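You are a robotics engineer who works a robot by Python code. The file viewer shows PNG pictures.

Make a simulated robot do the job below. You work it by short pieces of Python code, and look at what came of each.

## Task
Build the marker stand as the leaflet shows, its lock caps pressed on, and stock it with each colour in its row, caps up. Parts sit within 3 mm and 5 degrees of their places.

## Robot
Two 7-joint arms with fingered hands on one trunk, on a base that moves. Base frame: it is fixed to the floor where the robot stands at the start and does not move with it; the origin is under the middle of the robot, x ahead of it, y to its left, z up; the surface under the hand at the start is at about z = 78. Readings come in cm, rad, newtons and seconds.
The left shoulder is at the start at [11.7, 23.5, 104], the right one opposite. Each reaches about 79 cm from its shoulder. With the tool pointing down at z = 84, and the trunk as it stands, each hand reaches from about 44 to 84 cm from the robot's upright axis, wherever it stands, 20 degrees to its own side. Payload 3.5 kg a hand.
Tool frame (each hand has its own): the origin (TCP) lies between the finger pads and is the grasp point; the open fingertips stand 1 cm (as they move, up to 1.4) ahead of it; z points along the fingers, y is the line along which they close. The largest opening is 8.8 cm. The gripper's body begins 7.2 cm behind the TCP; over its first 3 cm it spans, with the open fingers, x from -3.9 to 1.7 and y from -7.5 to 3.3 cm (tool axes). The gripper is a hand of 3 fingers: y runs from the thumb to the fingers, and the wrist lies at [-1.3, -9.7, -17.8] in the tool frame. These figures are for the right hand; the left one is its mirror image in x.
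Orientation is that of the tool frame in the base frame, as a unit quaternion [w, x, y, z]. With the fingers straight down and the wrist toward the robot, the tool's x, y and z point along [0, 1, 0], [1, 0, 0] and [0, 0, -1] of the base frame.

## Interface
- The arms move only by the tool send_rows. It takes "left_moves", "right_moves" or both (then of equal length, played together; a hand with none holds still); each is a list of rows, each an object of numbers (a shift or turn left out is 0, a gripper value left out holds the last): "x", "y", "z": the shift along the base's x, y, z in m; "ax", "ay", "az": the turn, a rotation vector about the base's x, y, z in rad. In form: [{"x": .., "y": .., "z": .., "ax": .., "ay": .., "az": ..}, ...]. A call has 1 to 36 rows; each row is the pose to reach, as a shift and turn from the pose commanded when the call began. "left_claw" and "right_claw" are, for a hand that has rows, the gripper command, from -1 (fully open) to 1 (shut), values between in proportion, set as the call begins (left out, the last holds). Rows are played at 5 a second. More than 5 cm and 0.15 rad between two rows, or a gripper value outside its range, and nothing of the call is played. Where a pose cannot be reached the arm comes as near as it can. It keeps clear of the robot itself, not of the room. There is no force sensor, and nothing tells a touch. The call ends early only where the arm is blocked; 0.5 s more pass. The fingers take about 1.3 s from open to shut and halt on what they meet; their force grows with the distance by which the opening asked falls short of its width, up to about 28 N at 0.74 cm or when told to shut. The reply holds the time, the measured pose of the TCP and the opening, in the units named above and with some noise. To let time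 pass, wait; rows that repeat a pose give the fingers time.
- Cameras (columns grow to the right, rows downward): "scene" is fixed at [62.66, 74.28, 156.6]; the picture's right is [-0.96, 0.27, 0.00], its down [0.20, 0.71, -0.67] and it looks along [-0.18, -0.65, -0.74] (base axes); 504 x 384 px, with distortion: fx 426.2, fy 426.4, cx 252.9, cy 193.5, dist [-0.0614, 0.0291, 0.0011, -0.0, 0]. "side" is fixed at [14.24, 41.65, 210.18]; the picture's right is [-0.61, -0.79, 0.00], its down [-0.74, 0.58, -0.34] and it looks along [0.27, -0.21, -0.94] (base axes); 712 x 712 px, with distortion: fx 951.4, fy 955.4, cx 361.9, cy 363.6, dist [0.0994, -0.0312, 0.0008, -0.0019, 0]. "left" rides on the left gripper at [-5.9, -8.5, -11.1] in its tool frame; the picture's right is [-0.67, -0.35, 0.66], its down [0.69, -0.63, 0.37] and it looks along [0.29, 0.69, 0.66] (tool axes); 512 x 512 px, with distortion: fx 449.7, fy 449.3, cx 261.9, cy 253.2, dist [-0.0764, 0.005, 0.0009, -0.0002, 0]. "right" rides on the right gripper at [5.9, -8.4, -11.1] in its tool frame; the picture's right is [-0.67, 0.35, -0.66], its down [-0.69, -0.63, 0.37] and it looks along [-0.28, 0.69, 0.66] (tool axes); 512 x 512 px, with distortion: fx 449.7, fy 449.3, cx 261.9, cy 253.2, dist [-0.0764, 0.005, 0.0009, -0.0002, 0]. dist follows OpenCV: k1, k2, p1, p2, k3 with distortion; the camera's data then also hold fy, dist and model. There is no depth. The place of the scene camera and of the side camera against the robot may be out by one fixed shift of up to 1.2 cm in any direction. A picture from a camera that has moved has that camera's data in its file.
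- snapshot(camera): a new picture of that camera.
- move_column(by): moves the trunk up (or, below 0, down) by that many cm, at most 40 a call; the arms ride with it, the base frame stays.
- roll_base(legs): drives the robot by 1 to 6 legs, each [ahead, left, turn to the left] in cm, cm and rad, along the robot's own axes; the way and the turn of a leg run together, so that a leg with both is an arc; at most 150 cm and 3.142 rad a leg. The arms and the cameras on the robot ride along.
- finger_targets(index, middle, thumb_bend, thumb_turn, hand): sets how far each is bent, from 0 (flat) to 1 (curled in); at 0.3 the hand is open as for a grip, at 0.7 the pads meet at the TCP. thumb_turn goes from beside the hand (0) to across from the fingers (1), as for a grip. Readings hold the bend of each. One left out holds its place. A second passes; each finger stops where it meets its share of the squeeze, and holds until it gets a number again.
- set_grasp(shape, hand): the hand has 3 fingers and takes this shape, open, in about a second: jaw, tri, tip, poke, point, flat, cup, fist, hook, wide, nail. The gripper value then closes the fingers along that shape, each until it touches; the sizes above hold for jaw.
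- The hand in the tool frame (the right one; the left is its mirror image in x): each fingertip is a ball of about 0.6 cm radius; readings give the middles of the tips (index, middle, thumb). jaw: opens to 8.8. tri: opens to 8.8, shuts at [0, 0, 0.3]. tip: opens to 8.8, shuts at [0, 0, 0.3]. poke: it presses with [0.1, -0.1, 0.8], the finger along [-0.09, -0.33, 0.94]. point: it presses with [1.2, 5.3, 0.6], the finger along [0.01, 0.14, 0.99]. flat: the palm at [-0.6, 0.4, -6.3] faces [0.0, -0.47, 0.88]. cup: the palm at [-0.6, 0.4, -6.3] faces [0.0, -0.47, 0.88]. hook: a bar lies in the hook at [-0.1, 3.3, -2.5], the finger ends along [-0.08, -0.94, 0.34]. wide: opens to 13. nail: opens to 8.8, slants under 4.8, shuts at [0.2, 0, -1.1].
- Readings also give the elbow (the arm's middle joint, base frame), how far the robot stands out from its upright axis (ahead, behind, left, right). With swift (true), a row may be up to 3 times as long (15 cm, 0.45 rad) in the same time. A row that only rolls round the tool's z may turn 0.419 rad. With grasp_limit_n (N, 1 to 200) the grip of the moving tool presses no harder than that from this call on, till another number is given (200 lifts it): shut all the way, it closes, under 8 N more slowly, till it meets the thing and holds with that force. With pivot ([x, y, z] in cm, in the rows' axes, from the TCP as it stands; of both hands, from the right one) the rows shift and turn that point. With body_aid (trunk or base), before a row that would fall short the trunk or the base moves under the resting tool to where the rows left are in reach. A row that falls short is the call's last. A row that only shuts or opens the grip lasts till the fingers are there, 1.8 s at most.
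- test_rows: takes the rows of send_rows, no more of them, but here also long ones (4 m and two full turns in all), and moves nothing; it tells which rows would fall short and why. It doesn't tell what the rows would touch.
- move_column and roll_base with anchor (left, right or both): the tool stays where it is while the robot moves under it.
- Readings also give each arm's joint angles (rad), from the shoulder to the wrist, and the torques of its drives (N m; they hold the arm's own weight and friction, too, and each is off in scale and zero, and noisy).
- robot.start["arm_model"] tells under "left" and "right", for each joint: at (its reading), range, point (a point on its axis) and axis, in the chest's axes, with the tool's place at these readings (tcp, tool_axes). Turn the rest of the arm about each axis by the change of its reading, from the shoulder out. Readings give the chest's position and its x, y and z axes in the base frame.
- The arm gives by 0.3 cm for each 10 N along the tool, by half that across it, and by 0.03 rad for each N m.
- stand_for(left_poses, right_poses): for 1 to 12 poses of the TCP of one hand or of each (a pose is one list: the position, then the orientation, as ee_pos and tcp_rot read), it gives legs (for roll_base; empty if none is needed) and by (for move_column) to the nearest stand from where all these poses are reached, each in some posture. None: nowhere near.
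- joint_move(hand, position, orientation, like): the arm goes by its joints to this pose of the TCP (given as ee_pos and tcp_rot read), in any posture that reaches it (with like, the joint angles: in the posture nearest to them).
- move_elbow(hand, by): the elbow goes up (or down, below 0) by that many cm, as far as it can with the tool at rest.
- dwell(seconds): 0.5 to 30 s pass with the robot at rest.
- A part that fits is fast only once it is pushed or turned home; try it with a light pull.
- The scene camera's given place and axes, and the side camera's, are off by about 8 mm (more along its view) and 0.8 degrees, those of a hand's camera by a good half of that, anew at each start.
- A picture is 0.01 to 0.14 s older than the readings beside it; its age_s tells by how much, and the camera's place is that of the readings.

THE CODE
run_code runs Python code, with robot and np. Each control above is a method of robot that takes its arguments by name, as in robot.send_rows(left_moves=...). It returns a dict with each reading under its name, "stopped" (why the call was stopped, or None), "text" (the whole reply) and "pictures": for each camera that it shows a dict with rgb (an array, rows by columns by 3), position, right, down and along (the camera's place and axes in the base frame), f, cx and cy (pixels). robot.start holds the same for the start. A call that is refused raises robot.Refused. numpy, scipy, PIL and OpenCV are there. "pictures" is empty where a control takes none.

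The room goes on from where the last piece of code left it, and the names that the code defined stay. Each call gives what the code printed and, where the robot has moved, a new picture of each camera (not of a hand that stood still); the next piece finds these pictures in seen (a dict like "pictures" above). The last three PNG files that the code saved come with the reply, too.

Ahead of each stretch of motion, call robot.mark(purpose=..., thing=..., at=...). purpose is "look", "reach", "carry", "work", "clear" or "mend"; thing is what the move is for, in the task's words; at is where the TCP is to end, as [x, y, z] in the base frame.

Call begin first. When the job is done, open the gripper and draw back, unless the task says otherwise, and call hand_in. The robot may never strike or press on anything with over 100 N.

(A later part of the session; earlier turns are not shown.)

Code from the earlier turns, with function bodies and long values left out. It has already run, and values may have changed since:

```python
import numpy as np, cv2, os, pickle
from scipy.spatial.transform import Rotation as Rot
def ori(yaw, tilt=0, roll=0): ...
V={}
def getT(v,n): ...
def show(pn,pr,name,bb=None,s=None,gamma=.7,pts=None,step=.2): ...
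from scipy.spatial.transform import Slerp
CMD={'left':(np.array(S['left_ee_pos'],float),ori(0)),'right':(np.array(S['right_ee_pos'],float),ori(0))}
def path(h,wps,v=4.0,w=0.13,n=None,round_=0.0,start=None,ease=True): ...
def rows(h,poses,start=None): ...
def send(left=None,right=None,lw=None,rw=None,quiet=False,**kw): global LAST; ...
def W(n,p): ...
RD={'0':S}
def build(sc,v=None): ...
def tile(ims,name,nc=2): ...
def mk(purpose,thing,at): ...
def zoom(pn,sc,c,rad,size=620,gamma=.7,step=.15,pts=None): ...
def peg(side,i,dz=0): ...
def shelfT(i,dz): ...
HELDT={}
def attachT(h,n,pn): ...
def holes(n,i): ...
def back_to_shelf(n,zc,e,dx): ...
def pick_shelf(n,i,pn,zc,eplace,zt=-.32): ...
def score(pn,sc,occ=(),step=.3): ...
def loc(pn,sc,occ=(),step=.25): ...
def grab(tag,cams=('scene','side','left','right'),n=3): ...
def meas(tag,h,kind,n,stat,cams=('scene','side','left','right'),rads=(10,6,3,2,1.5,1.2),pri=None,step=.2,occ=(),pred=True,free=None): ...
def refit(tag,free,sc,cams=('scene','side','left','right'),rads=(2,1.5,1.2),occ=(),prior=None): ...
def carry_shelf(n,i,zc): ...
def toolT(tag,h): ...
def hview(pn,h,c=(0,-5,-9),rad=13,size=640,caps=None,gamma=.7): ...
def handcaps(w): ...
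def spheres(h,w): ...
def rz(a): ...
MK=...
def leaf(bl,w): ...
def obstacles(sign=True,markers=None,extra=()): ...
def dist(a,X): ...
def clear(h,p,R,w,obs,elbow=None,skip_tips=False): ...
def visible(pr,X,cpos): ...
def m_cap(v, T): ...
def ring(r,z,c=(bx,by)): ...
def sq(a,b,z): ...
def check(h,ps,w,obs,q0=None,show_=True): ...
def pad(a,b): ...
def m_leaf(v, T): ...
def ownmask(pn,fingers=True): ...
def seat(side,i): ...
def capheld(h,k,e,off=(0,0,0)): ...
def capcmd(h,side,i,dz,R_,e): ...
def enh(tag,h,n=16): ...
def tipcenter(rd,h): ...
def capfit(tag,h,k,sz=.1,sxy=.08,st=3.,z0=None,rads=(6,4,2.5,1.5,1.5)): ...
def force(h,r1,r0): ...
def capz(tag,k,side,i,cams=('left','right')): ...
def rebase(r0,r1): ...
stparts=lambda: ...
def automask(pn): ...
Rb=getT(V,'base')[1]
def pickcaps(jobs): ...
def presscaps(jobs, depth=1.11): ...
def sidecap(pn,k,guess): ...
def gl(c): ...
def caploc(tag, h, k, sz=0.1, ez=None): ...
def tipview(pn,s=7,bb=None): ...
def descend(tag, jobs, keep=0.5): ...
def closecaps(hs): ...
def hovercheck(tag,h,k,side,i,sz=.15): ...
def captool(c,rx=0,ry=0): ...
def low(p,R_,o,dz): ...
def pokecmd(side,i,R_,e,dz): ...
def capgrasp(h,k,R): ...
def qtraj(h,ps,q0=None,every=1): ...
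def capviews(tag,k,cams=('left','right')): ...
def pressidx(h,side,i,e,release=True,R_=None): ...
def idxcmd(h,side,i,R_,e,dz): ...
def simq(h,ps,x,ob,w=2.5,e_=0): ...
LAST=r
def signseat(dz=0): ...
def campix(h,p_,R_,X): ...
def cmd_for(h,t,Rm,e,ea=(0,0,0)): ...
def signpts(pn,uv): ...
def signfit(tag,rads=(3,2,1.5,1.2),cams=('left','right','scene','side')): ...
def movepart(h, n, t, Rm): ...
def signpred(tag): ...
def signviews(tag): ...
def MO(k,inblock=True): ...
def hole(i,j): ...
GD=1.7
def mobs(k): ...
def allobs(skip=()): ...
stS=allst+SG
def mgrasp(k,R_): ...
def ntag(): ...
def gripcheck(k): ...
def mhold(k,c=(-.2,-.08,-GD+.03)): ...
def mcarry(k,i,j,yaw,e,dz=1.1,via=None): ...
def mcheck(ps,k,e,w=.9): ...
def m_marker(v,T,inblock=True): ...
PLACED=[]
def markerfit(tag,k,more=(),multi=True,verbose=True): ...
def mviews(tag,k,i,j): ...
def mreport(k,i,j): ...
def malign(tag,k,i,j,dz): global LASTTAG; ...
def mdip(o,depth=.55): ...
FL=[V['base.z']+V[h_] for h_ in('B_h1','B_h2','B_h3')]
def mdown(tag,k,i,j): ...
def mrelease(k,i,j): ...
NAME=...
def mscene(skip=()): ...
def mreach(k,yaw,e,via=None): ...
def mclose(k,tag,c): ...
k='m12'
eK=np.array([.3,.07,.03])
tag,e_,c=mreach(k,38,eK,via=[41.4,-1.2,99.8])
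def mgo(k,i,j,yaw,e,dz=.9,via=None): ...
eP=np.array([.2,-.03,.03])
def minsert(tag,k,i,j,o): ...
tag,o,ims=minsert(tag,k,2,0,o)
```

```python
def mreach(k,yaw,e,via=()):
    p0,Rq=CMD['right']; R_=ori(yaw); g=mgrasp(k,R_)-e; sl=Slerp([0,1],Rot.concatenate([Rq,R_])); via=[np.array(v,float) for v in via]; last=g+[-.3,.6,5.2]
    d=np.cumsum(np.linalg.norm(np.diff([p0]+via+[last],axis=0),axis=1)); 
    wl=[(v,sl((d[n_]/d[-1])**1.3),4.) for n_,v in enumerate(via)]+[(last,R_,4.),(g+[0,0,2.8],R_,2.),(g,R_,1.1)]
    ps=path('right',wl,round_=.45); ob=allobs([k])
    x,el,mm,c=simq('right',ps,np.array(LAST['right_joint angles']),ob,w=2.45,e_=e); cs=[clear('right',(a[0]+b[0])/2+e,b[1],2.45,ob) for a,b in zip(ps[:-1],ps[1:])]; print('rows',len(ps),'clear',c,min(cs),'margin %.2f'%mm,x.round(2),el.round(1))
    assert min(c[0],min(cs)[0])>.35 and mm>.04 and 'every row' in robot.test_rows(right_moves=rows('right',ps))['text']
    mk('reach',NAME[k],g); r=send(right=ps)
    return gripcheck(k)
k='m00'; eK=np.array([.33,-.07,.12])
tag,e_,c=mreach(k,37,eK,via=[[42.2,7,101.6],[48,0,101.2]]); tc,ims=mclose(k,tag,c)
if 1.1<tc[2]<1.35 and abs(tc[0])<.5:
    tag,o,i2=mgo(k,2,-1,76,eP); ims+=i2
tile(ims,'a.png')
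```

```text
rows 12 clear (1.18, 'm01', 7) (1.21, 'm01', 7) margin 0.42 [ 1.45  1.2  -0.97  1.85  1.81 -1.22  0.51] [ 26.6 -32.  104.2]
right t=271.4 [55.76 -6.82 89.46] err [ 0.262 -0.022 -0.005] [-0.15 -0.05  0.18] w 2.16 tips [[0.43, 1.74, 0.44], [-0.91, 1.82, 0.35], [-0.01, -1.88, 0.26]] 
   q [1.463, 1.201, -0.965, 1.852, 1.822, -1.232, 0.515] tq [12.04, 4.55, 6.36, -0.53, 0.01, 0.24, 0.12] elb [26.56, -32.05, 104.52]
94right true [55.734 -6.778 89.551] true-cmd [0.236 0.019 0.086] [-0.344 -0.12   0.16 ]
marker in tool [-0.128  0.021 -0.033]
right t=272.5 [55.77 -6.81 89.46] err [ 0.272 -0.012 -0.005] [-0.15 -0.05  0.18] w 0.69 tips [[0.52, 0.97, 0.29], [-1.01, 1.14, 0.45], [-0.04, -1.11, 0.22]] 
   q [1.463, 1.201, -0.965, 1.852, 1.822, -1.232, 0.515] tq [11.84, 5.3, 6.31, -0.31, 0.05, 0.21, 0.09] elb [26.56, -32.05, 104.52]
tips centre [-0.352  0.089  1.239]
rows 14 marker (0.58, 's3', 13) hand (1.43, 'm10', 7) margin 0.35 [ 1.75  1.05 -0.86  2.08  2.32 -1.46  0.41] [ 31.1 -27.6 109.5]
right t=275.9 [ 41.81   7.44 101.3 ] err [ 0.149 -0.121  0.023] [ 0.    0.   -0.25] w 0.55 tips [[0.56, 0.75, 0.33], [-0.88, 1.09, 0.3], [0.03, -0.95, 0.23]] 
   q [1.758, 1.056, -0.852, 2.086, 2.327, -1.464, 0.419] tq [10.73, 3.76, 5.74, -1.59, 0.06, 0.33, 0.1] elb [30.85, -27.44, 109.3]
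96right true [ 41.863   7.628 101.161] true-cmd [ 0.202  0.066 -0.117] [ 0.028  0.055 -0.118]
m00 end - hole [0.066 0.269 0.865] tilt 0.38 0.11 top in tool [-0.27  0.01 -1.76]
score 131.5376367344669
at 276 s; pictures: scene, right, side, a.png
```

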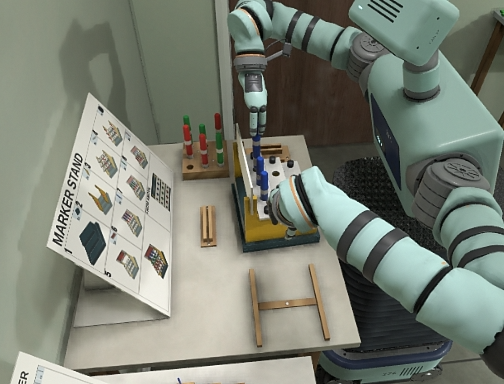

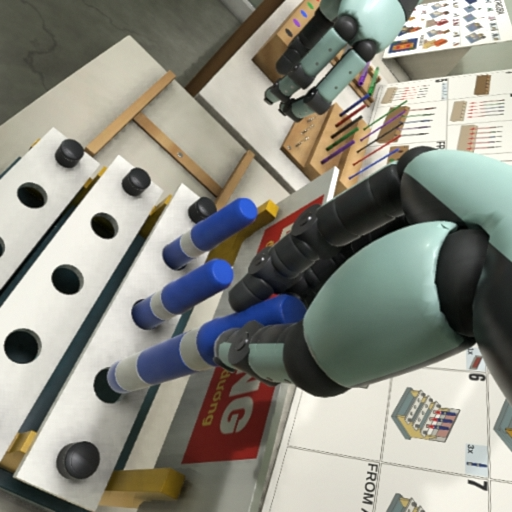

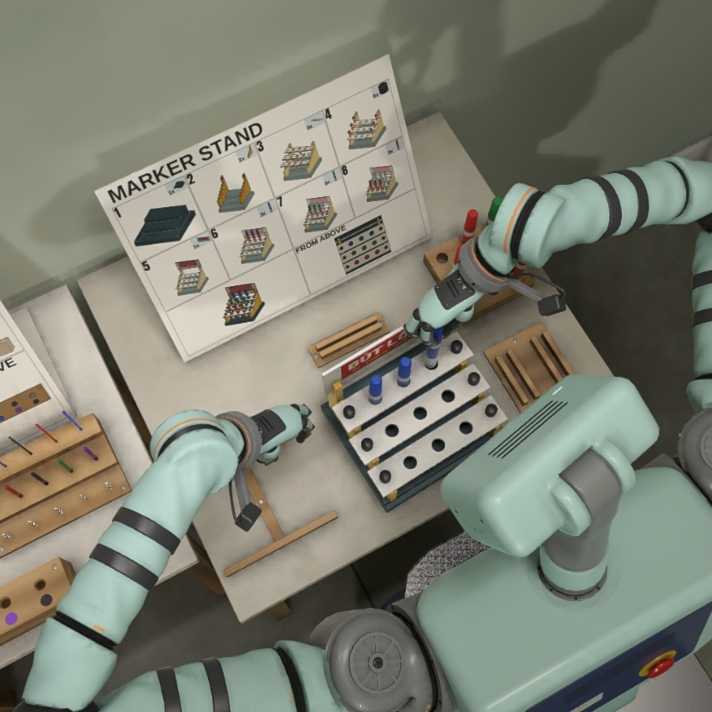

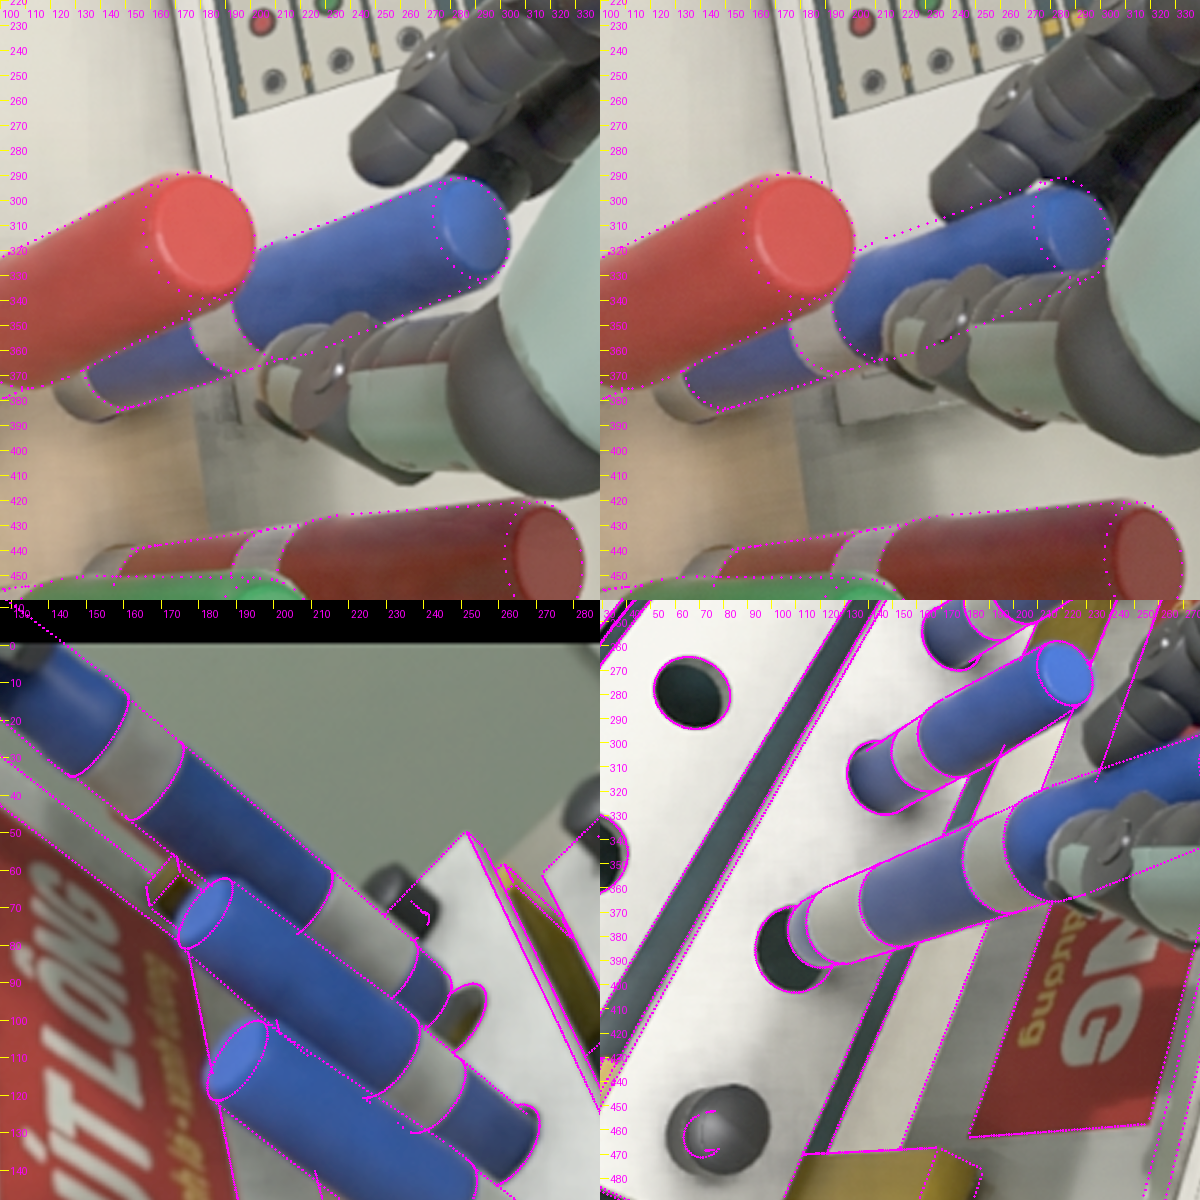

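```python
tag,o,ims=minsert(tag,k,2,-1,o); tile(ims,'a.png')
```

```text
right t=277.0 [41.85  7.34 99.83] err [ 0.255  0.048 -0.033] [-0.01 -0.11 -0.25] w 0.55 tips [[0.56, 0.75, 0.33], [-0.88, 1.09, 0.3], [0.03, -0.95, 0.23]] 
   q [1.717, 1.063, -0.853, 2.107, 2.293, -1.445, 0.403] tq [10.98, 2.76, 5.41, -1.59, 0.07, 0.27, 0.12] elb [30.72, -28.13, 108.38]
97right true [41.893  7.272 99.829] true-cmd [ 0.297 -0.02  -0.033] [ 0.09  -0.009 -0.167]
m00 end - hole [ 0.094 -0.047 -0.48 ] tilt 0.58 0.23 top in tool [-0.3   0.01 -1.75]
force [-0.1 -0.7  1.2] score 110.44654578836304
right t=279.0 [41.77  7.28 95.43] err [ 0.312 -0.167  0.171] [ 0.1   0.06 -0.14] w 0.67 tips [[0.56, 0.75, 0.33], [-0.88, 1.09, 0.3], [0.03, -0.95, 0.23]] 
   q [1.62, 1.049, -0.887, 2.169, 2.152, -1.388, 0.394] tq [10.91, 4.11, 5.68, -1.11, 0.07, 0.27, 0.06] elb [30.9, -28.52, 106.16]
force [ 0.6  1.4 -1.4]
m00 end over floor [-0.05 -0.14  0.08] tilt -1.27 0.21
at 282 s; pictures: scene, right, side, a.png
```

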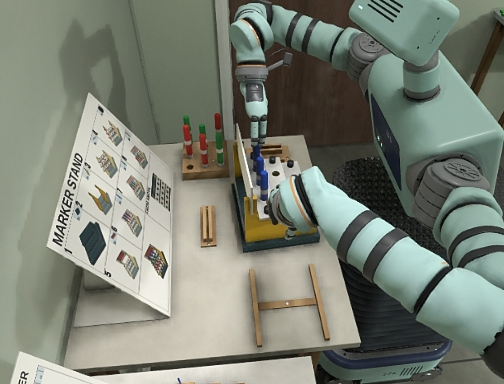

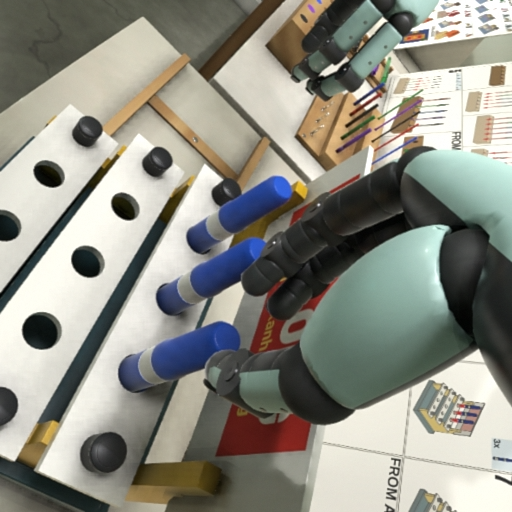

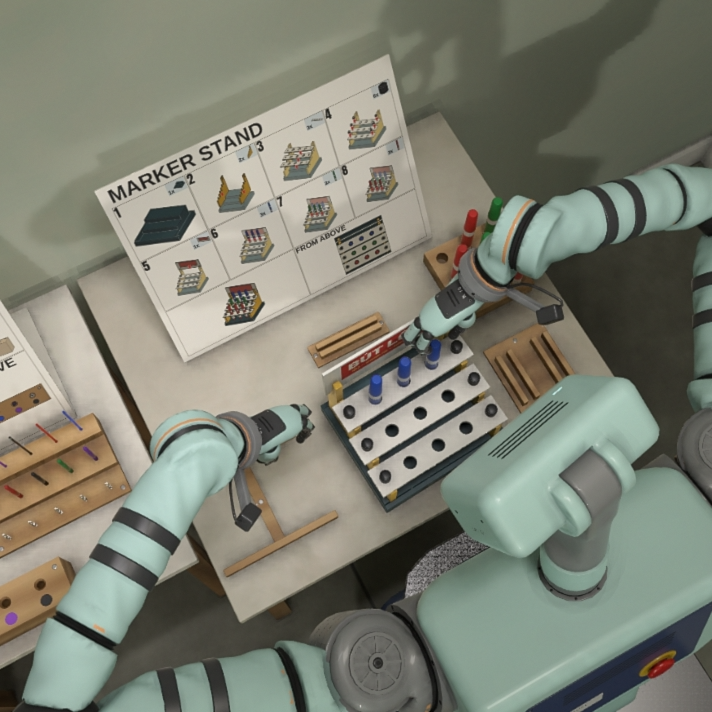

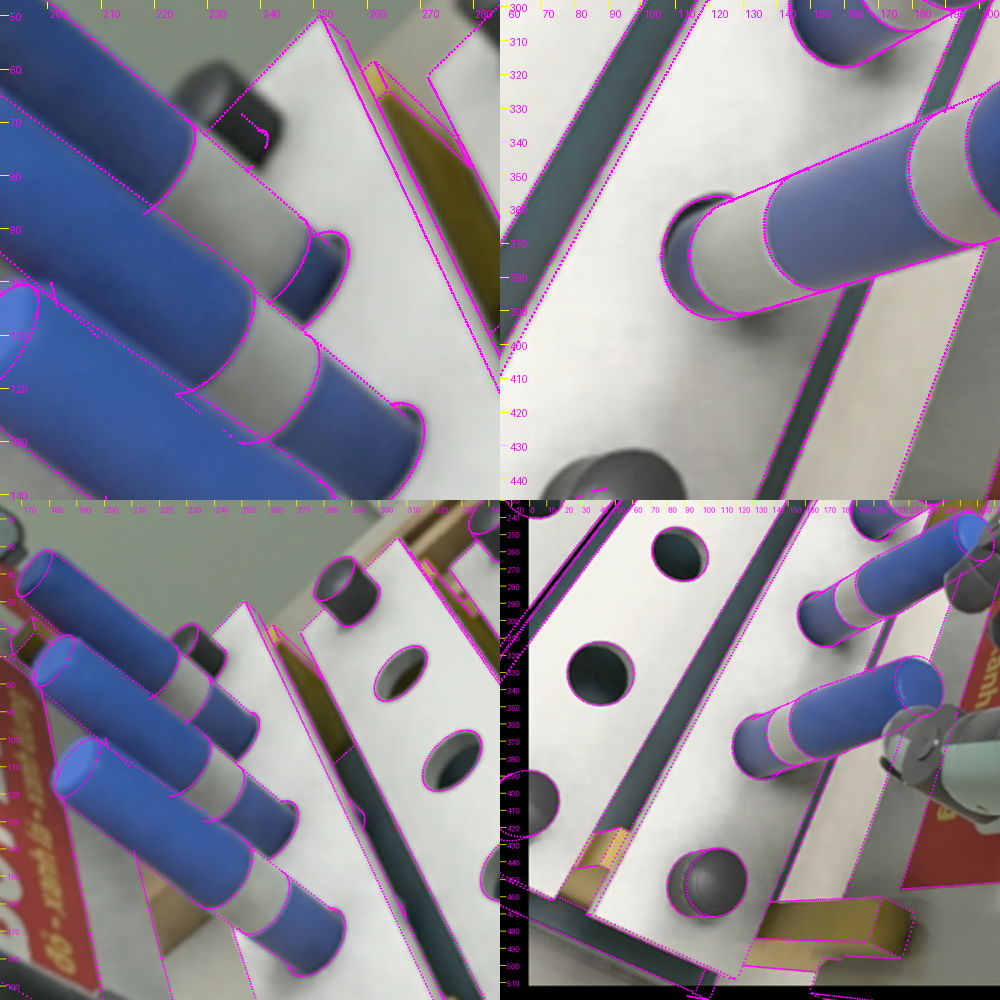

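```python
import inspect
print(PLACED, MK, NAME)
print(CMD['right'] if isinstance(CMD,dict) else CMD)
print(eK if 'eK' in globals() else None, eP if 'eP' in globals() else None)
for kk in MK:
    try: print(kk, getT(kk) if False else '', )
    except Exception as e: pass
```

```text
['m21', 'm12', 'm00'] {'m00': array([55.826, -6.863, 91.317]), 'm01': array([ 55.141, -10.781,  91.3  ]), 'm10': array([51.921, -6.174, 91.294]), 'm11': array([ 51.22 , -10.083,  91.279]), 'm20': array([48.004, -5.486, 91.287]), 'm21': array([47.315, -9.384, 91.277]), 'm22': array([ 46.596, -13.336,  91.262]), 'm02': array([ 54.465, -14.692,  91.274]), 'm12': array([ 50.526, -13.975,  91.253])} {'m21': 'blue marker', 'm12': 'blue marker', 'm00': 'blue marker', 'm20': 'green marker', 'm11': 'green marker', 'm02': 'green marker', 'm22': 'red marker', 'm10': 'red marker', 'm01': 'red marker'}
(array([41.458,  7.447, 98.859]), Rotation.from_matrix(array([[-0.97 ,  0.242,  0.004],
                            [ 0.242,  0.97 , -0.01 ],
                            [-0.006, -0.009, -1.   ]])))
[ 0.33 -0.07  0.12] [ 0.2  -0.03  0.03]
m00 
m01 
m10 
m11 
m20 
m21 
m22 
m02 
m12
at 282 s; pictures: none, as the robot has not moved
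```

```python
def mreach_dry(k,yaw,e,via=()):
    p0,Rq=CMD['right']; R_=ori(yaw); g=mgrasp(k,R_)-e; sl=Slerp([0,1],Rot.concatenate([Rq,R_])); via=[np.array(v,float) for v in via]; last=g+[-.3,.6,5.2]
    d=np.cumsum(np.linalg.norm(np.diff([p0]+via+[last],axis=0),axis=1)); 
    wl=[(v,sl((d[n_]/d[-1])**1.3),4.) for n_,v in enumerate(via)]+[(last,R_,4.),(g+[0,0,2.8],R_,2.),(g,R_,1.1)]
    ps=path('right',wl,round_=.45); ob=allobs([k])
    x,el,mm,c=simq('right',ps,np.array(LAST['right_joint angles']),ob,w=2.45,e_=e); cs=[clear('right',(a[0]+b[0])/2+e,b[1],2.45,ob) for a,b in zip(ps[:-1],ps[1:])]; print(yaw,'rows',len(ps),'clear',c,min(cs),'margin %.2f'%mm,x.round(2),el.round(1), 'final',clear('right',g+e,R_,2.45,ob))
for yaw in (45,55,65,76):
    mreach_dry('m20',yaw,np.array(eK),via=[[41.4,-0.5,99.6]])
```

```text
45 rows 10 clear (0.48, 'sign', 3) (0.13, 'sign', 3) margin 0.32 [ 1.35  1.34 -0.88  2.14  1.86 -1.2   0.5 ] [ 22.5 -34.3 104.6] final (0.88, 'm10', 3)
55 rows 10 clear (0.32, 'sign', 3) (0.33, 'sign', 3) margin 0.35 [ 1.32  1.31 -0.84  2.07  2.01 -1.23  0.25] [ 22.9 -34.1 103.7] final (1.32, 'm10', 3)
65 rows 10 clear (0.29, 'sign', 3) (0.46, 'sign', 3) margin 0.36 [ 1.3   1.27 -0.8   2.    2.15 -1.31  0.04] [ 23.6 -33.7 102.7] final (1.68, 'm10', 3)
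76 rows 10 clear (0.32, 'sign', 3) (0.31, 'sign', 4) margin 0.38 [ 1.3   1.21 -0.77  1.92  2.29 -1.44 -0.15] [ 24.7 -33.  101.7] final (2.07, 'm10', 3)
at 282 s; pictures: none, as the robot has not moved
```

```python
for via in ([[42.6,1.5,101.3]],[[42.,0.,101.0]],[[42.6,1.5,101.3],[45.8,-3,100.]],[[41.4,-2.,99.8]]):
    print(via); mreach_dry('m20',70,np.array(eK),via=via)
```

```text
[[42.6, 1.5, 101.3]]
70 rows 10 clear (0.07, 'sign', 3) (-0.14, 'sign', 0) margin 0.40 [ 1.3   1.24 -0.78  1.96  2.21 -1.37 -0.06] [ 24.1 -33.4 102.2] final (1.86, 'm10', 3)
[[42.0, 0.0, 101.0]]
70 rows 10 clear (0.65, 'sign', 3) (0.54, 'sign', 0) margin 0.39 [ 1.3   1.24 -0.78  1.96  2.21 -1.37 -0.06] [ 24.1 -33.4 102.2] final (1.86, 'm10', 3)
[[42.6, 1.5, 101.3], [45.8, -3, 100.0]]
70 rows 10 clear (0.94, 'sign', 0) (0.88, 'sign', 3) margin 0.40 [ 1.29  1.24 -0.78  1.96  2.21 -1.37 -0.06] [ 24.1 -33.4 102.2] final (1.86, 'm10', 3)
[[41.4, -2.0, 99.8]]
70 rows 10 clear (1.08, 'm00', 0) (0.78, 'sign', 3) margin 0.37 [ 1.3   1.24 -0.78  1.96  2.21 -1.36 -0.06] [ 24.1 -33.4 102.2] final (1.86, 'm10', 3)
at 282 s; pictures: none, as the robot has not moved
```

```python
eK=np.array(eK); eP=np.array(eP)
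k='m20'; tag,e_,c=mreach(k,70,eK,via=[[41.4,-2.,99.8]])
show(tag+'right',build(mscene()),'a.png',bb=[60,180,380,500],s=2.5,gamma=.6)
```

```text
rows 10 clear (1.08, 'm00', 0) (0.78, 'sign', 3) margin 0.37 [ 1.3   1.24 -0.78  1.96  2.21 -1.36 -0.06] [ 24.1 -33.4 102.2]
right t=284.0 [47.93 -5.56 89.44] err [ 0.255 -0.141 -0.025] [ 0.13  0.09 -0.15] w 2.56 tips [[0.51, 1.82, 0.46], [-0.84, 1.86, 0.34], [0.02, -1.96, 0.15]] 
   q [1.3, 1.246, -0.78, 1.96, 2.22, -1.368, -0.052] tq [10.49, 5.92, 6.18, -0.02, 0.21, 0.32, 0.08] elb [24.08, -33.47, 102.41]
99right true [47.946 -5.371 89.586] true-cmd [0.272 0.048 0.121] [-0.033 -0.035 -0.135]
marker in tool [-0.095 -0.091  0.001]
at 284 s; pictures: scene, right, side, a.png
```

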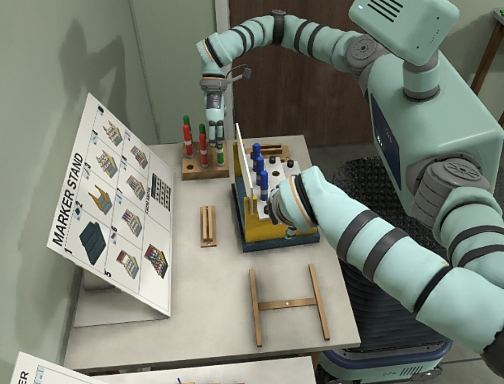

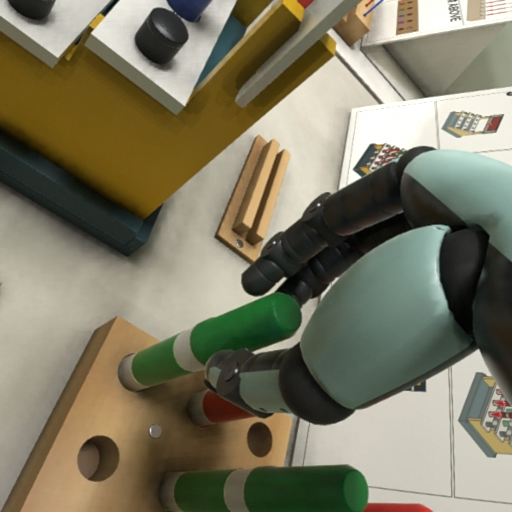

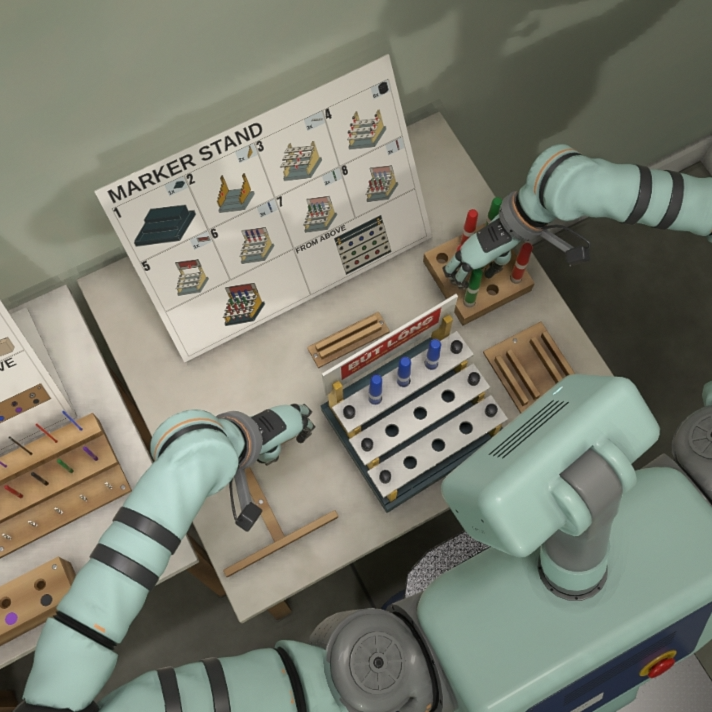

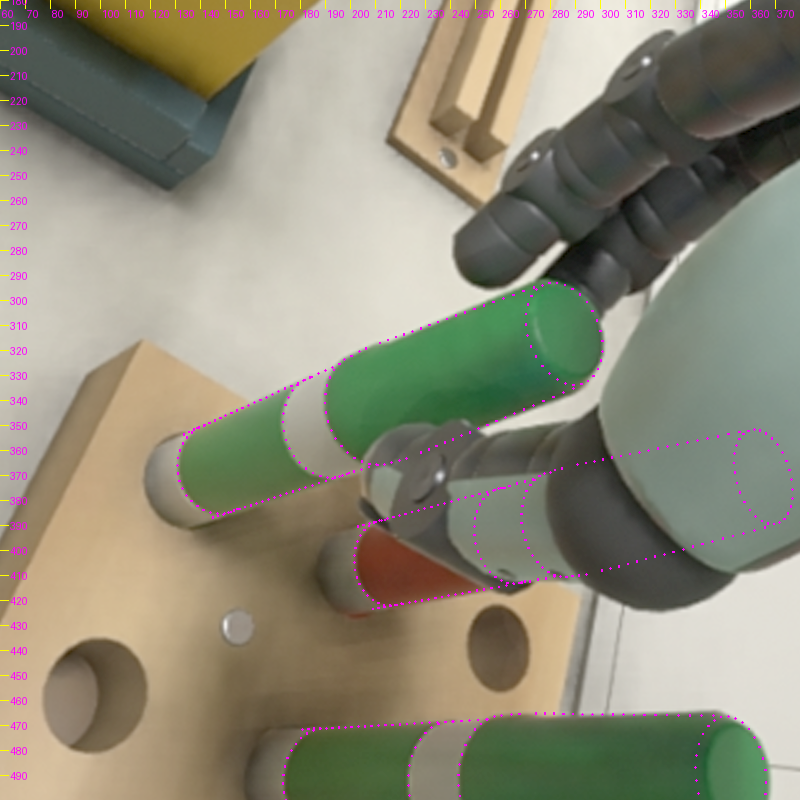

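```python
def mcarry(k,i,j,yaw,e,dz=1.1,via=None):
    p0,Rq=CMD['right']; a,b=HELDT['right']; Rp=ori(yaw); top=hole(i,j)+[0,0,V['M_L']+dz]; hv=top-Rp.apply(a)-e
    zc=max(p0[2]+14.0,hv[2]+1.3); mid=hole(i,-1)+Rb@[-.7,-5.5,0]; Rm=Slerp([0,1],Rot.concatenate([Rq,Rp]))(.6)
    wl=[(p0+[0,0,3],Rq,1.5),(np.r_[p0[:2],p0[2]+13.8],Rq,4.),(np.r_[mid[:2],zc],Rm,4.),(hv+Rb@[-.2,-1.5,1.5],Rp,4.),(hv,Rp,1.5)] if via is None else via(p0,Rq,hv,Rp)
    return path('right',wl,round_=.45)
tc,ims=mclose(k,tag,c)
for yaw in (74,78,82):
    ps=mcarry(k,1,1,yaw,eP,.9); mcheck(ps,k,eP)
print(np.array([p for p,_ in ps]).round(1))
tile(ims,'a.png')
```

```text
right t=285.3 [47.94 -5.56 89.4 ] err [ 0.265 -0.141 -0.065] [ 0.13  0.09 -0.15] w 0.81 tips [[0.72, 0.78, 0.41], [-0.91, 0.9, 0.43], [-0.05, -1.38, 0.2]] 
   q [1.3, 1.246, -0.78, 1.962, 2.218, -1.368, -0.052] tq [10.41, 5.91, 5.98, -0.12, 0.2, 0.25, 0.07] elb [24.08, -33.47, 102.41]
tips centre [-0.166 -0.121  1.264]
rows 14 marker (0.58, 's2', 13) hand (1.81, 'm10', 3) margin 0.25 [ 1.89  0.8  -1.    2.14  2.06 -1.36  0.75] [ 35.7 -20.6 110.9]
rows 14 marker (0.58, 's2', 13) hand (1.81, 'm10', 3) margin 0.27 [ 1.88  0.79 -0.98  2.12  2.1  -1.36  0.65] [ 35.8 -20.6 110.3]
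rows 14 marker (0.58, 's2', 13) hand (1.81, 'm10', 3) margin 0.28 [ 1.86  0.78 -0.97  2.09  2.14 -1.37  0.56] [ 36.  -20.4 109.8]
[[ 47.7  -5.4  90.2]
 [ 47.7  -5.4  91.7]
 [ 47.7  -5.4  94.4]
 [ 47.7  -5.4  98.4]
 [ 47.5  -5.3 102.2]
 [ 45.2  -3.6 103.3]
 [ 41.9  -1.3 103.4]
 [ 38.7   1.  103.4]
 [ 36.6   3.7 103.2]
 [ 36.9   7.6 102.5]
 [ 37.4  11.4 101.7]
 [ 37.8  15.  100.8]
 [ 38.1  16.5  99.8]
 [ 38.3  17.1  99.3]]
at 285 s; pictures: scene, right, side, a.png
```

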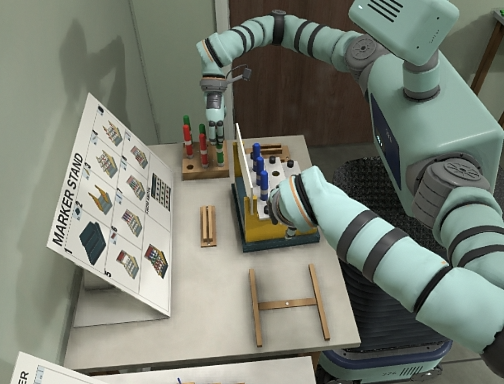

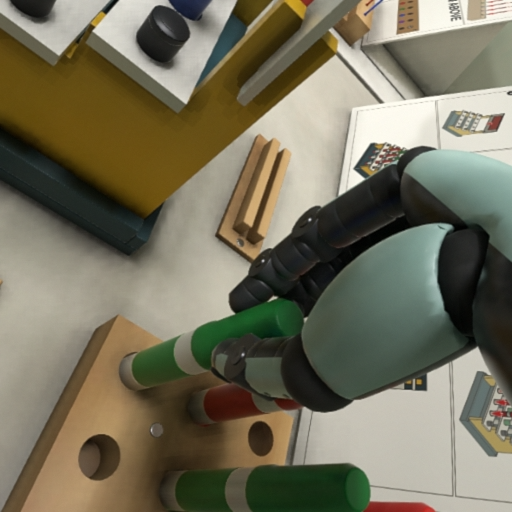

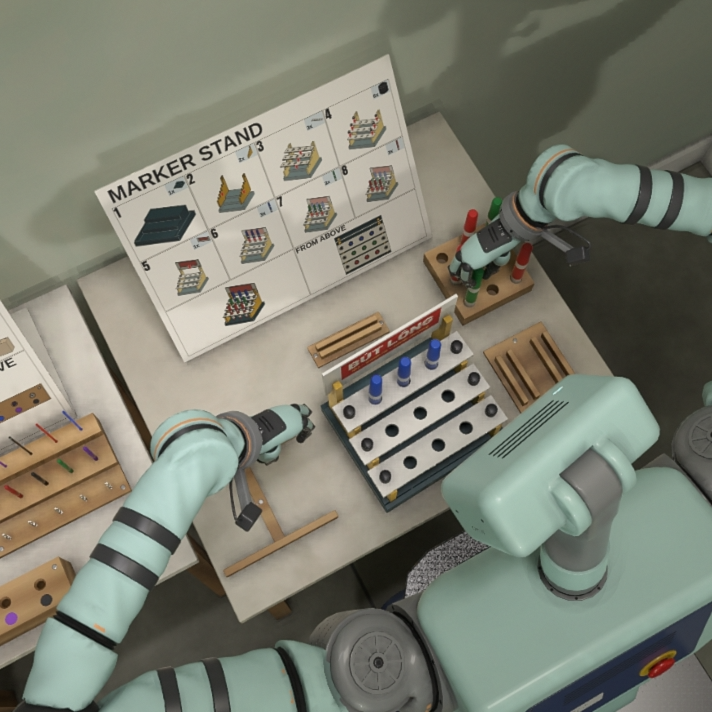

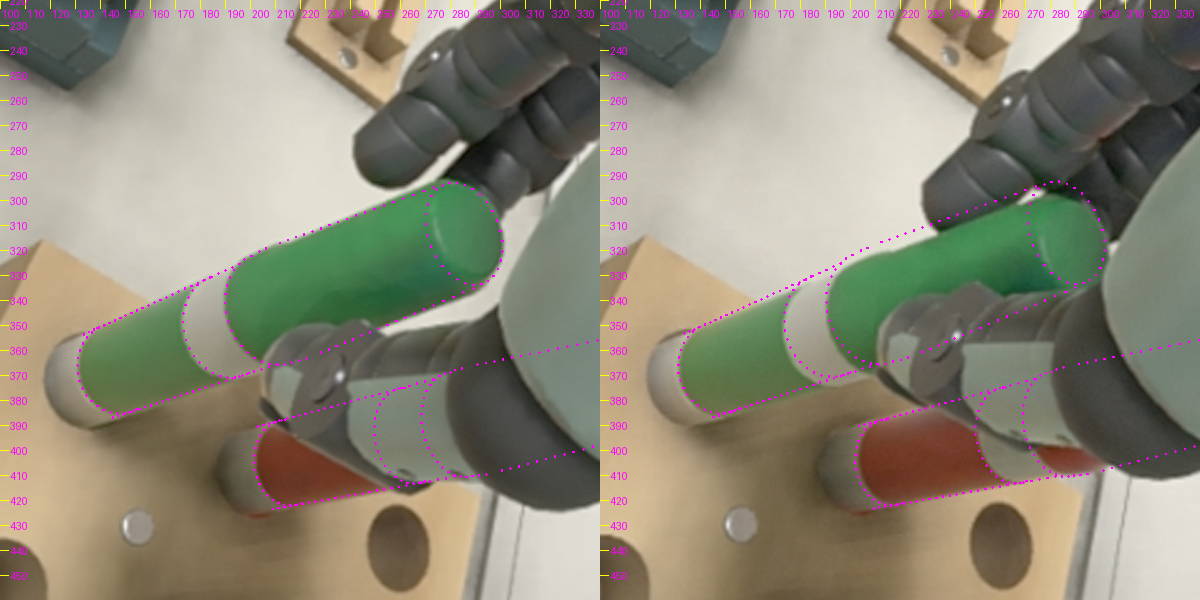

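```python
tag,o,i2=mgo(k,1,1,77,eP); tile(i2,'a.png')
```

```text
rows 14 marker (0.58, 's2', 13) hand (1.81, 'm10', 3) margin 0.26 [ 1.88  0.8  -0.99  2.12  2.09 -1.36  0.68] [ 35.8 -20.6 110.5]
right t=289.1 [38.43 17.   99.6 ] err [ 0.152 -0.061  0.284] [ 0.    0.   -0.33] w 0.6 tips [[0.6, 0.61, 0.32], [-0.86, 0.93, 0.29], [-0.02, -1.28, 0.29]] 
   q [1.897, 0.805, -0.986, 2.128, 2.094, -1.358, 0.686] tq [11.14, 3.52, 5.76, -1.82, -0.01, 0.24, 0.09] elb [35.6, -20.54, 111.04]
101right true [38.446 17.002 99.462] true-cmd [ 0.168 -0.059  0.147] [ 0.035 -0.098 -0.33 ]
m20 end - hole [ 0.248 -0.094  1.175] tilt 0.20 -0.76 top in tool [-0.24 -0.18 -1.78]
score 132.7955408834772
at 289 s; pictures: scene, right, side, a.png
```

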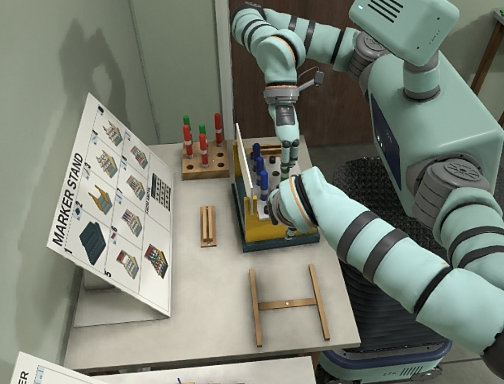

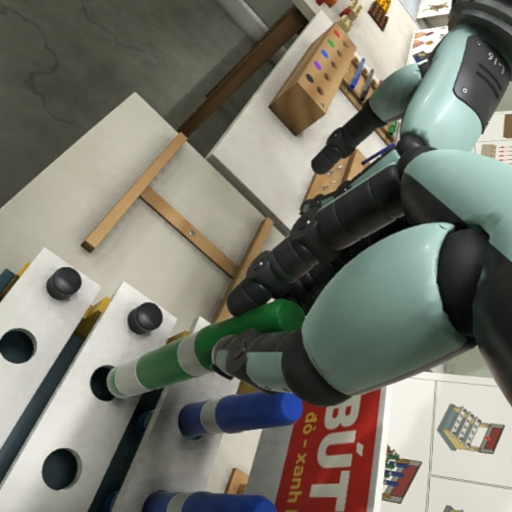

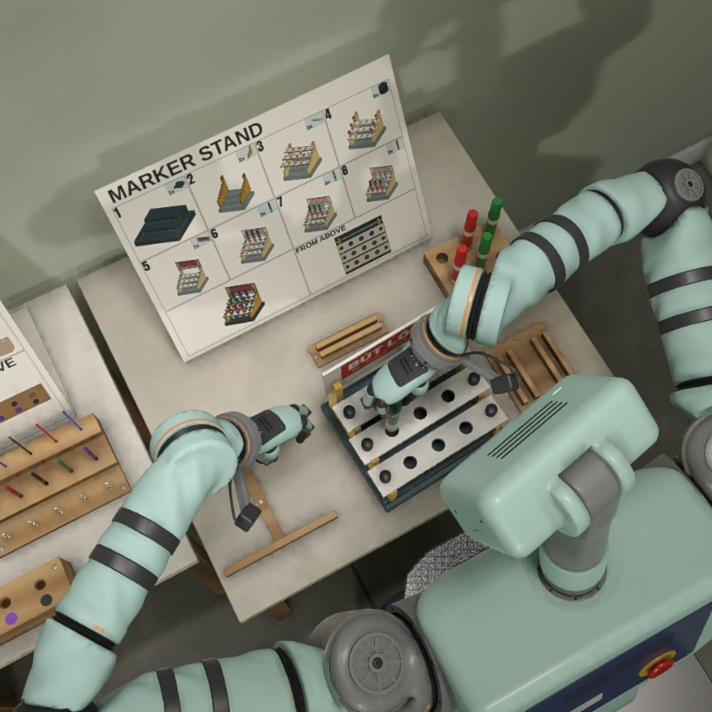

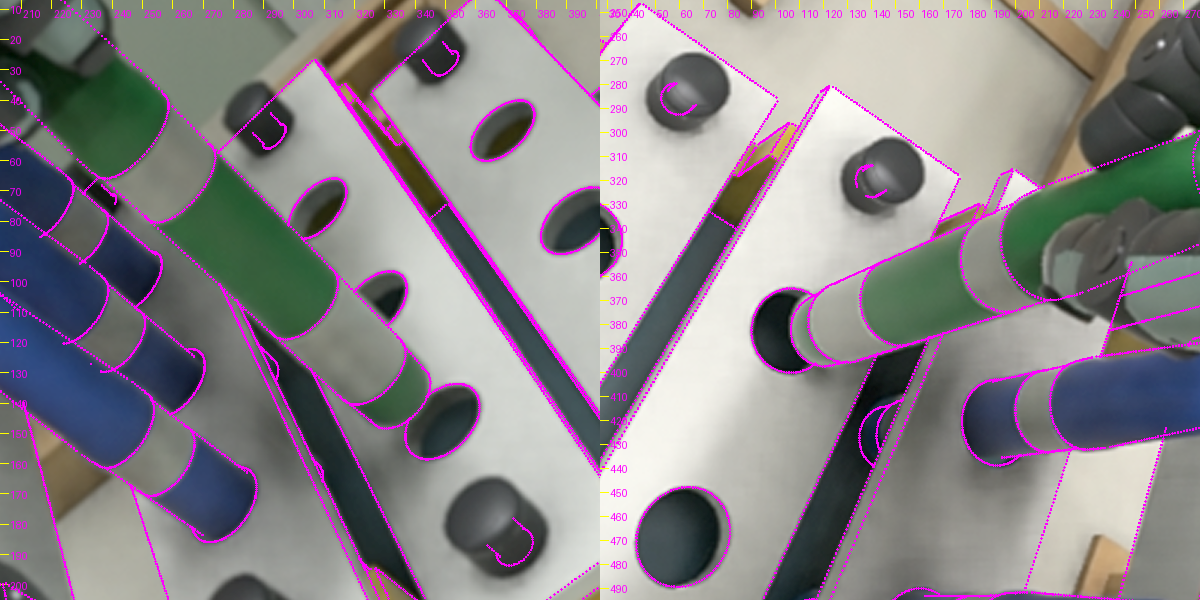

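```python
def downclear(k,i,j,o):
    p0,Rq=CMD['right']; pf=p0+eP-np.r_[o[:2],0]; pf[2]=FL[i]+V['M_L']-GD
    cs=[clear('right',pf+[0,0,dz],Rq,w,allobs([k])) for w in(.7,2.45) for dz in(0,1.5,3.6)]; print('room',min(cs)); return min(cs)[0]
assert downclear(k,1,1,o)>.3
tag,o,ims=minsert(tag,k,1,1,o); tile(ims,'a.png')
```

```text
room (2.54, 'm21', 3)
right t=290.3 [38.27 17.2  97.71] err [0.24  0.046 0.119] [-0.11  0.01  0.03] w 0.6 tips [[0.6, 0.61, 0.32], [-0.86, 0.93, 0.29], [-0.02, -1.28, 0.29]] 
   q [1.861, 0.796, -1.005, 2.154, 2.042, -1.337, 0.686] tq [10.89, 3.47, 5.55, -1.57, -0.02, 0.27, 0.1] elb [35.86, -20.55, 109.8]
102right true [38.288 17.08  97.722] true-cmd [ 0.258 -0.075  0.131] [0.038 0.068 0.153]
m20 end - hole [ 0.048 -0.01  -0.567] tilt 0.34 -0.49 top in tool [-0.25 -0.2  -1.78]
force [ 0.1 -0.5  0.7] score 122.3738824676129
right t=292.0 [38.27 17.14 93.13] err [ 0.197 -0.087  0.083] [-0.09 -0.21  0.14] w 0.68 tips [[0.6, 0.61, 0.32], [-0.94, 0.78, 0.37], [0.15, -1.28, 0.32]] 
   q [1.768, 0.773, -1.063, 2.189, 1.902, -1.3, 0.686] tq [11.13, 2.64, 4.86, -1.17, -0.02, 0.04, 0.11] elb [36.13, -20.89, 106.78]
force [0.1 0.1 2. ]
m20 end over floor [ 0.08 -0.21  0.07] tilt -0.87 0.31
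at 294 s; pictures: scene, right, side, a.png
```

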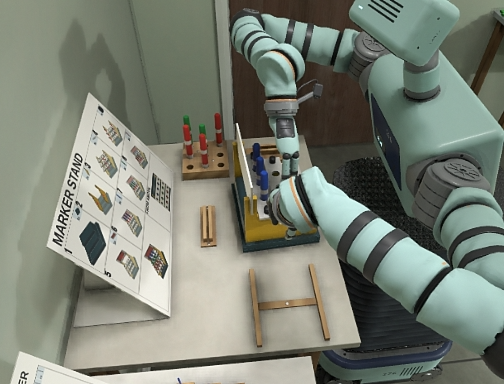

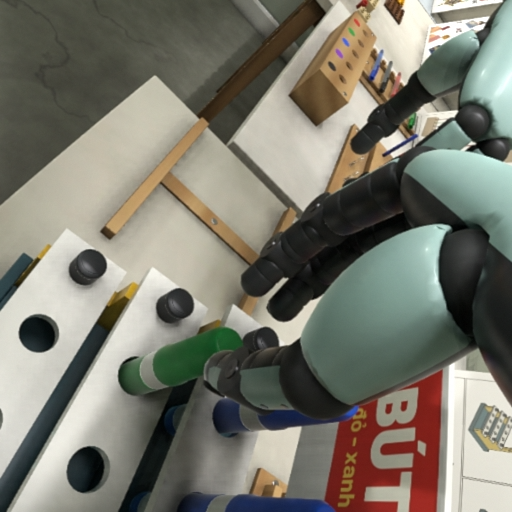

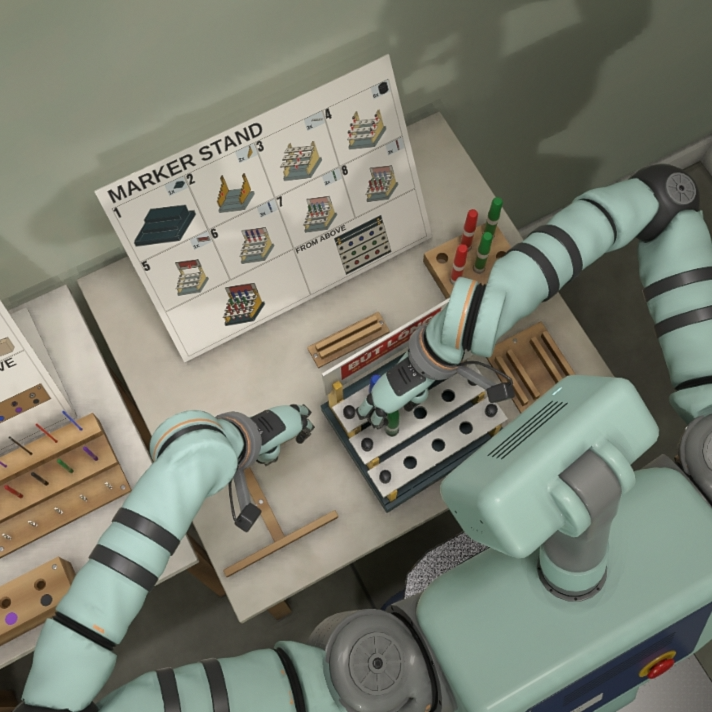

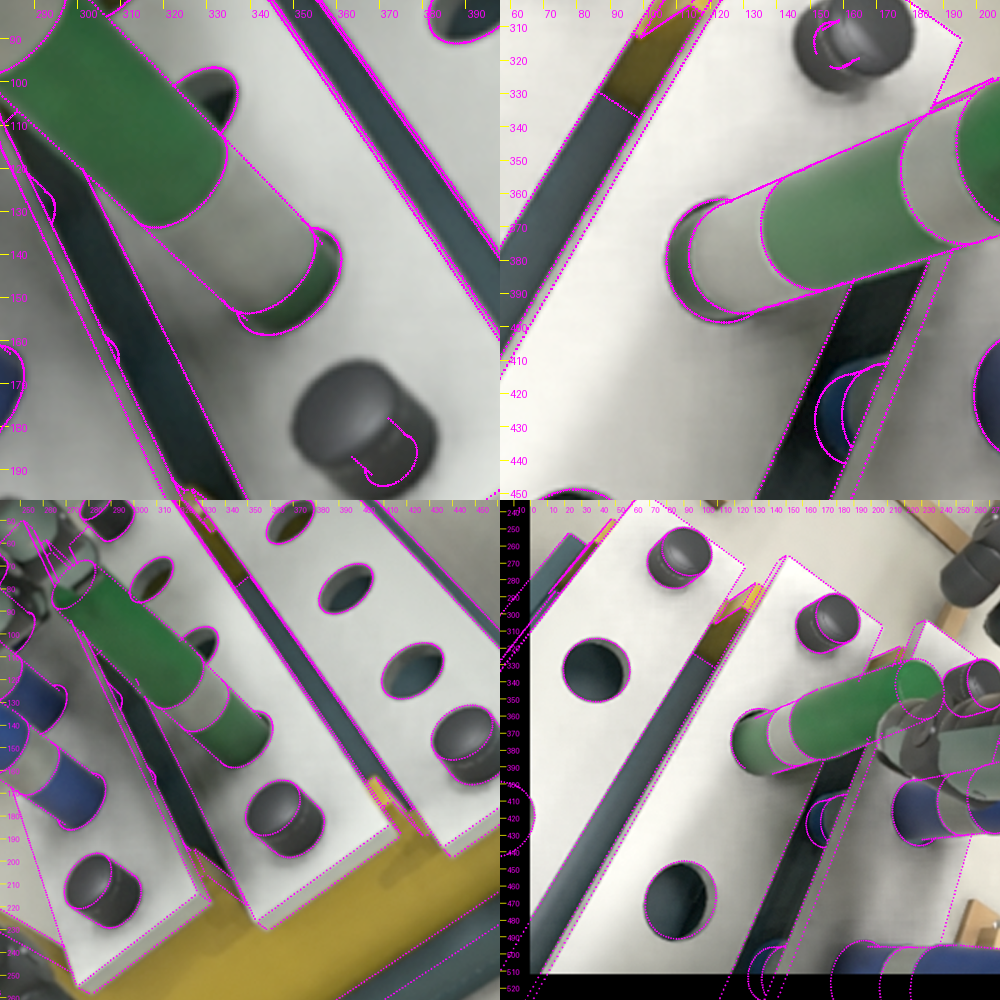

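```python
print(CMD['right'][0])
for yaw in (30,38,46,55,65):
    mreach_dry('m11',yaw,eK,via=[[37.3,9,97.6],[39.5,-1.5,97.6]])
```

```text
[38.073 17.227 96.647]
30 rows 14 clear (0.08, 'm01', 4) (0.13, 'm01', 3) margin 0.17 [ 1.41  1.4  -0.99  2.05  1.76 -1.15  0.66] [ 21.3 -34.7 106.3] final (0.08, 'm01', 4)
38 rows 14 clear (0.51, 'm01', 4) (0.52, 'm01', 3) margin 0.18 [ 1.38  1.39 -0.94  2.    1.88 -1.14  0.43] [ 21.4 -34.7 105.7] final (0.51, 'm01', 4)
46 rows 14 clear (0.22, 'm10', 1) (0.26, 'm10', 0) margin 0.20 [ 1.35  1.36 -0.9   1.94  2.   -1.18  0.23] [ 21.8 -34.5 105. ] final (0.22, 'm10', 1)
55 rows 14 clear (-0.03, 'm10', 1) (-0.0, 'm10', 0) margin 0.21 [ 1.33  1.33 -0.86  1.88  2.13 -1.25  0.02] [ 22.4 -34.2 104. ] final (-0.03, 'm10', 1)
65 rows 14 clear (-0.12, 'm10', 0) (-0.11, 'm10', 0) margin 0.23 [ 1.32  1.28 -0.82  1.8   2.27 -1.36 -0.16] [ 23.4 -33.7 103.1] final (-0.12, 'm10', 0)
at 294 s; pictures: none, as the robot has not moved
```

```python
for via in ([[37.6,9,97.3],[40,-1.5,97.3]],[[38,8,97.3],[40.5,-1.,97.3]]):
    mreach_dry('m11',39,eK,via=via)
k='m11'; tag,e_,c=mreach(k,39,eK,via=[[37.6,9,97.3],[40,-1.5,97.3]])
show(tag+'right',build(mscene()),'a.png',bb=[60,180,380,500],s=2.5,gamma=.6)
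```

```text
39 rows 13 clear (0.48, 'm10', 1) (0.52, 'm10', 0) margin 0.19 [ 1.38  1.39 -0.94  1.99  1.89 -1.14  0.41] [ 21.5 -34.7 105.6] final (0.48, 'm10', 1)
39 rows 13 clear (0.48, 'm10', 1) (0.3, 'm00', 3) margin 0.21 [ 1.38  1.39 -0.94  1.99  1.89 -1.14  0.41] [ 21.5 -34.7 105.6] final (0.48, 'm10', 1)
rows 13 clear (0.48, 'm10', 1) (0.52, 'm10', 0) margin 0.19 [ 1.38  1.39 -0.94  1.99  1.89 -1.14  0.41] [ 21.5 -34.7 105.6]
right t=297.9 [ 51.1  -10.04  89.57] err [ 0.205 -0.021  0.105] [-0.2  -0.16 -0.08] w 2.32 tips [[0.54, 1.82, 0.25], [-0.89, 1.78, 0.31], [-0.06, -1.85, 0.34]] 
   q [1.377, 1.393, -0.925, 2.005, 1.895, -1.159, 0.421] tq [10.37, 5.14, 6.03, -0.72, 0.04, 0.24, 0.11] elb [21.51, -34.7, 105.84]
104right true [ 51.141 -10.079  89.613] true-cmd [ 0.246 -0.059  0.148] [-0.148 -0.103  0.07 ]
marker in tool [-0.061  0.058  0.029]
at 298 s; pictures: scene, right, side, a.png
```

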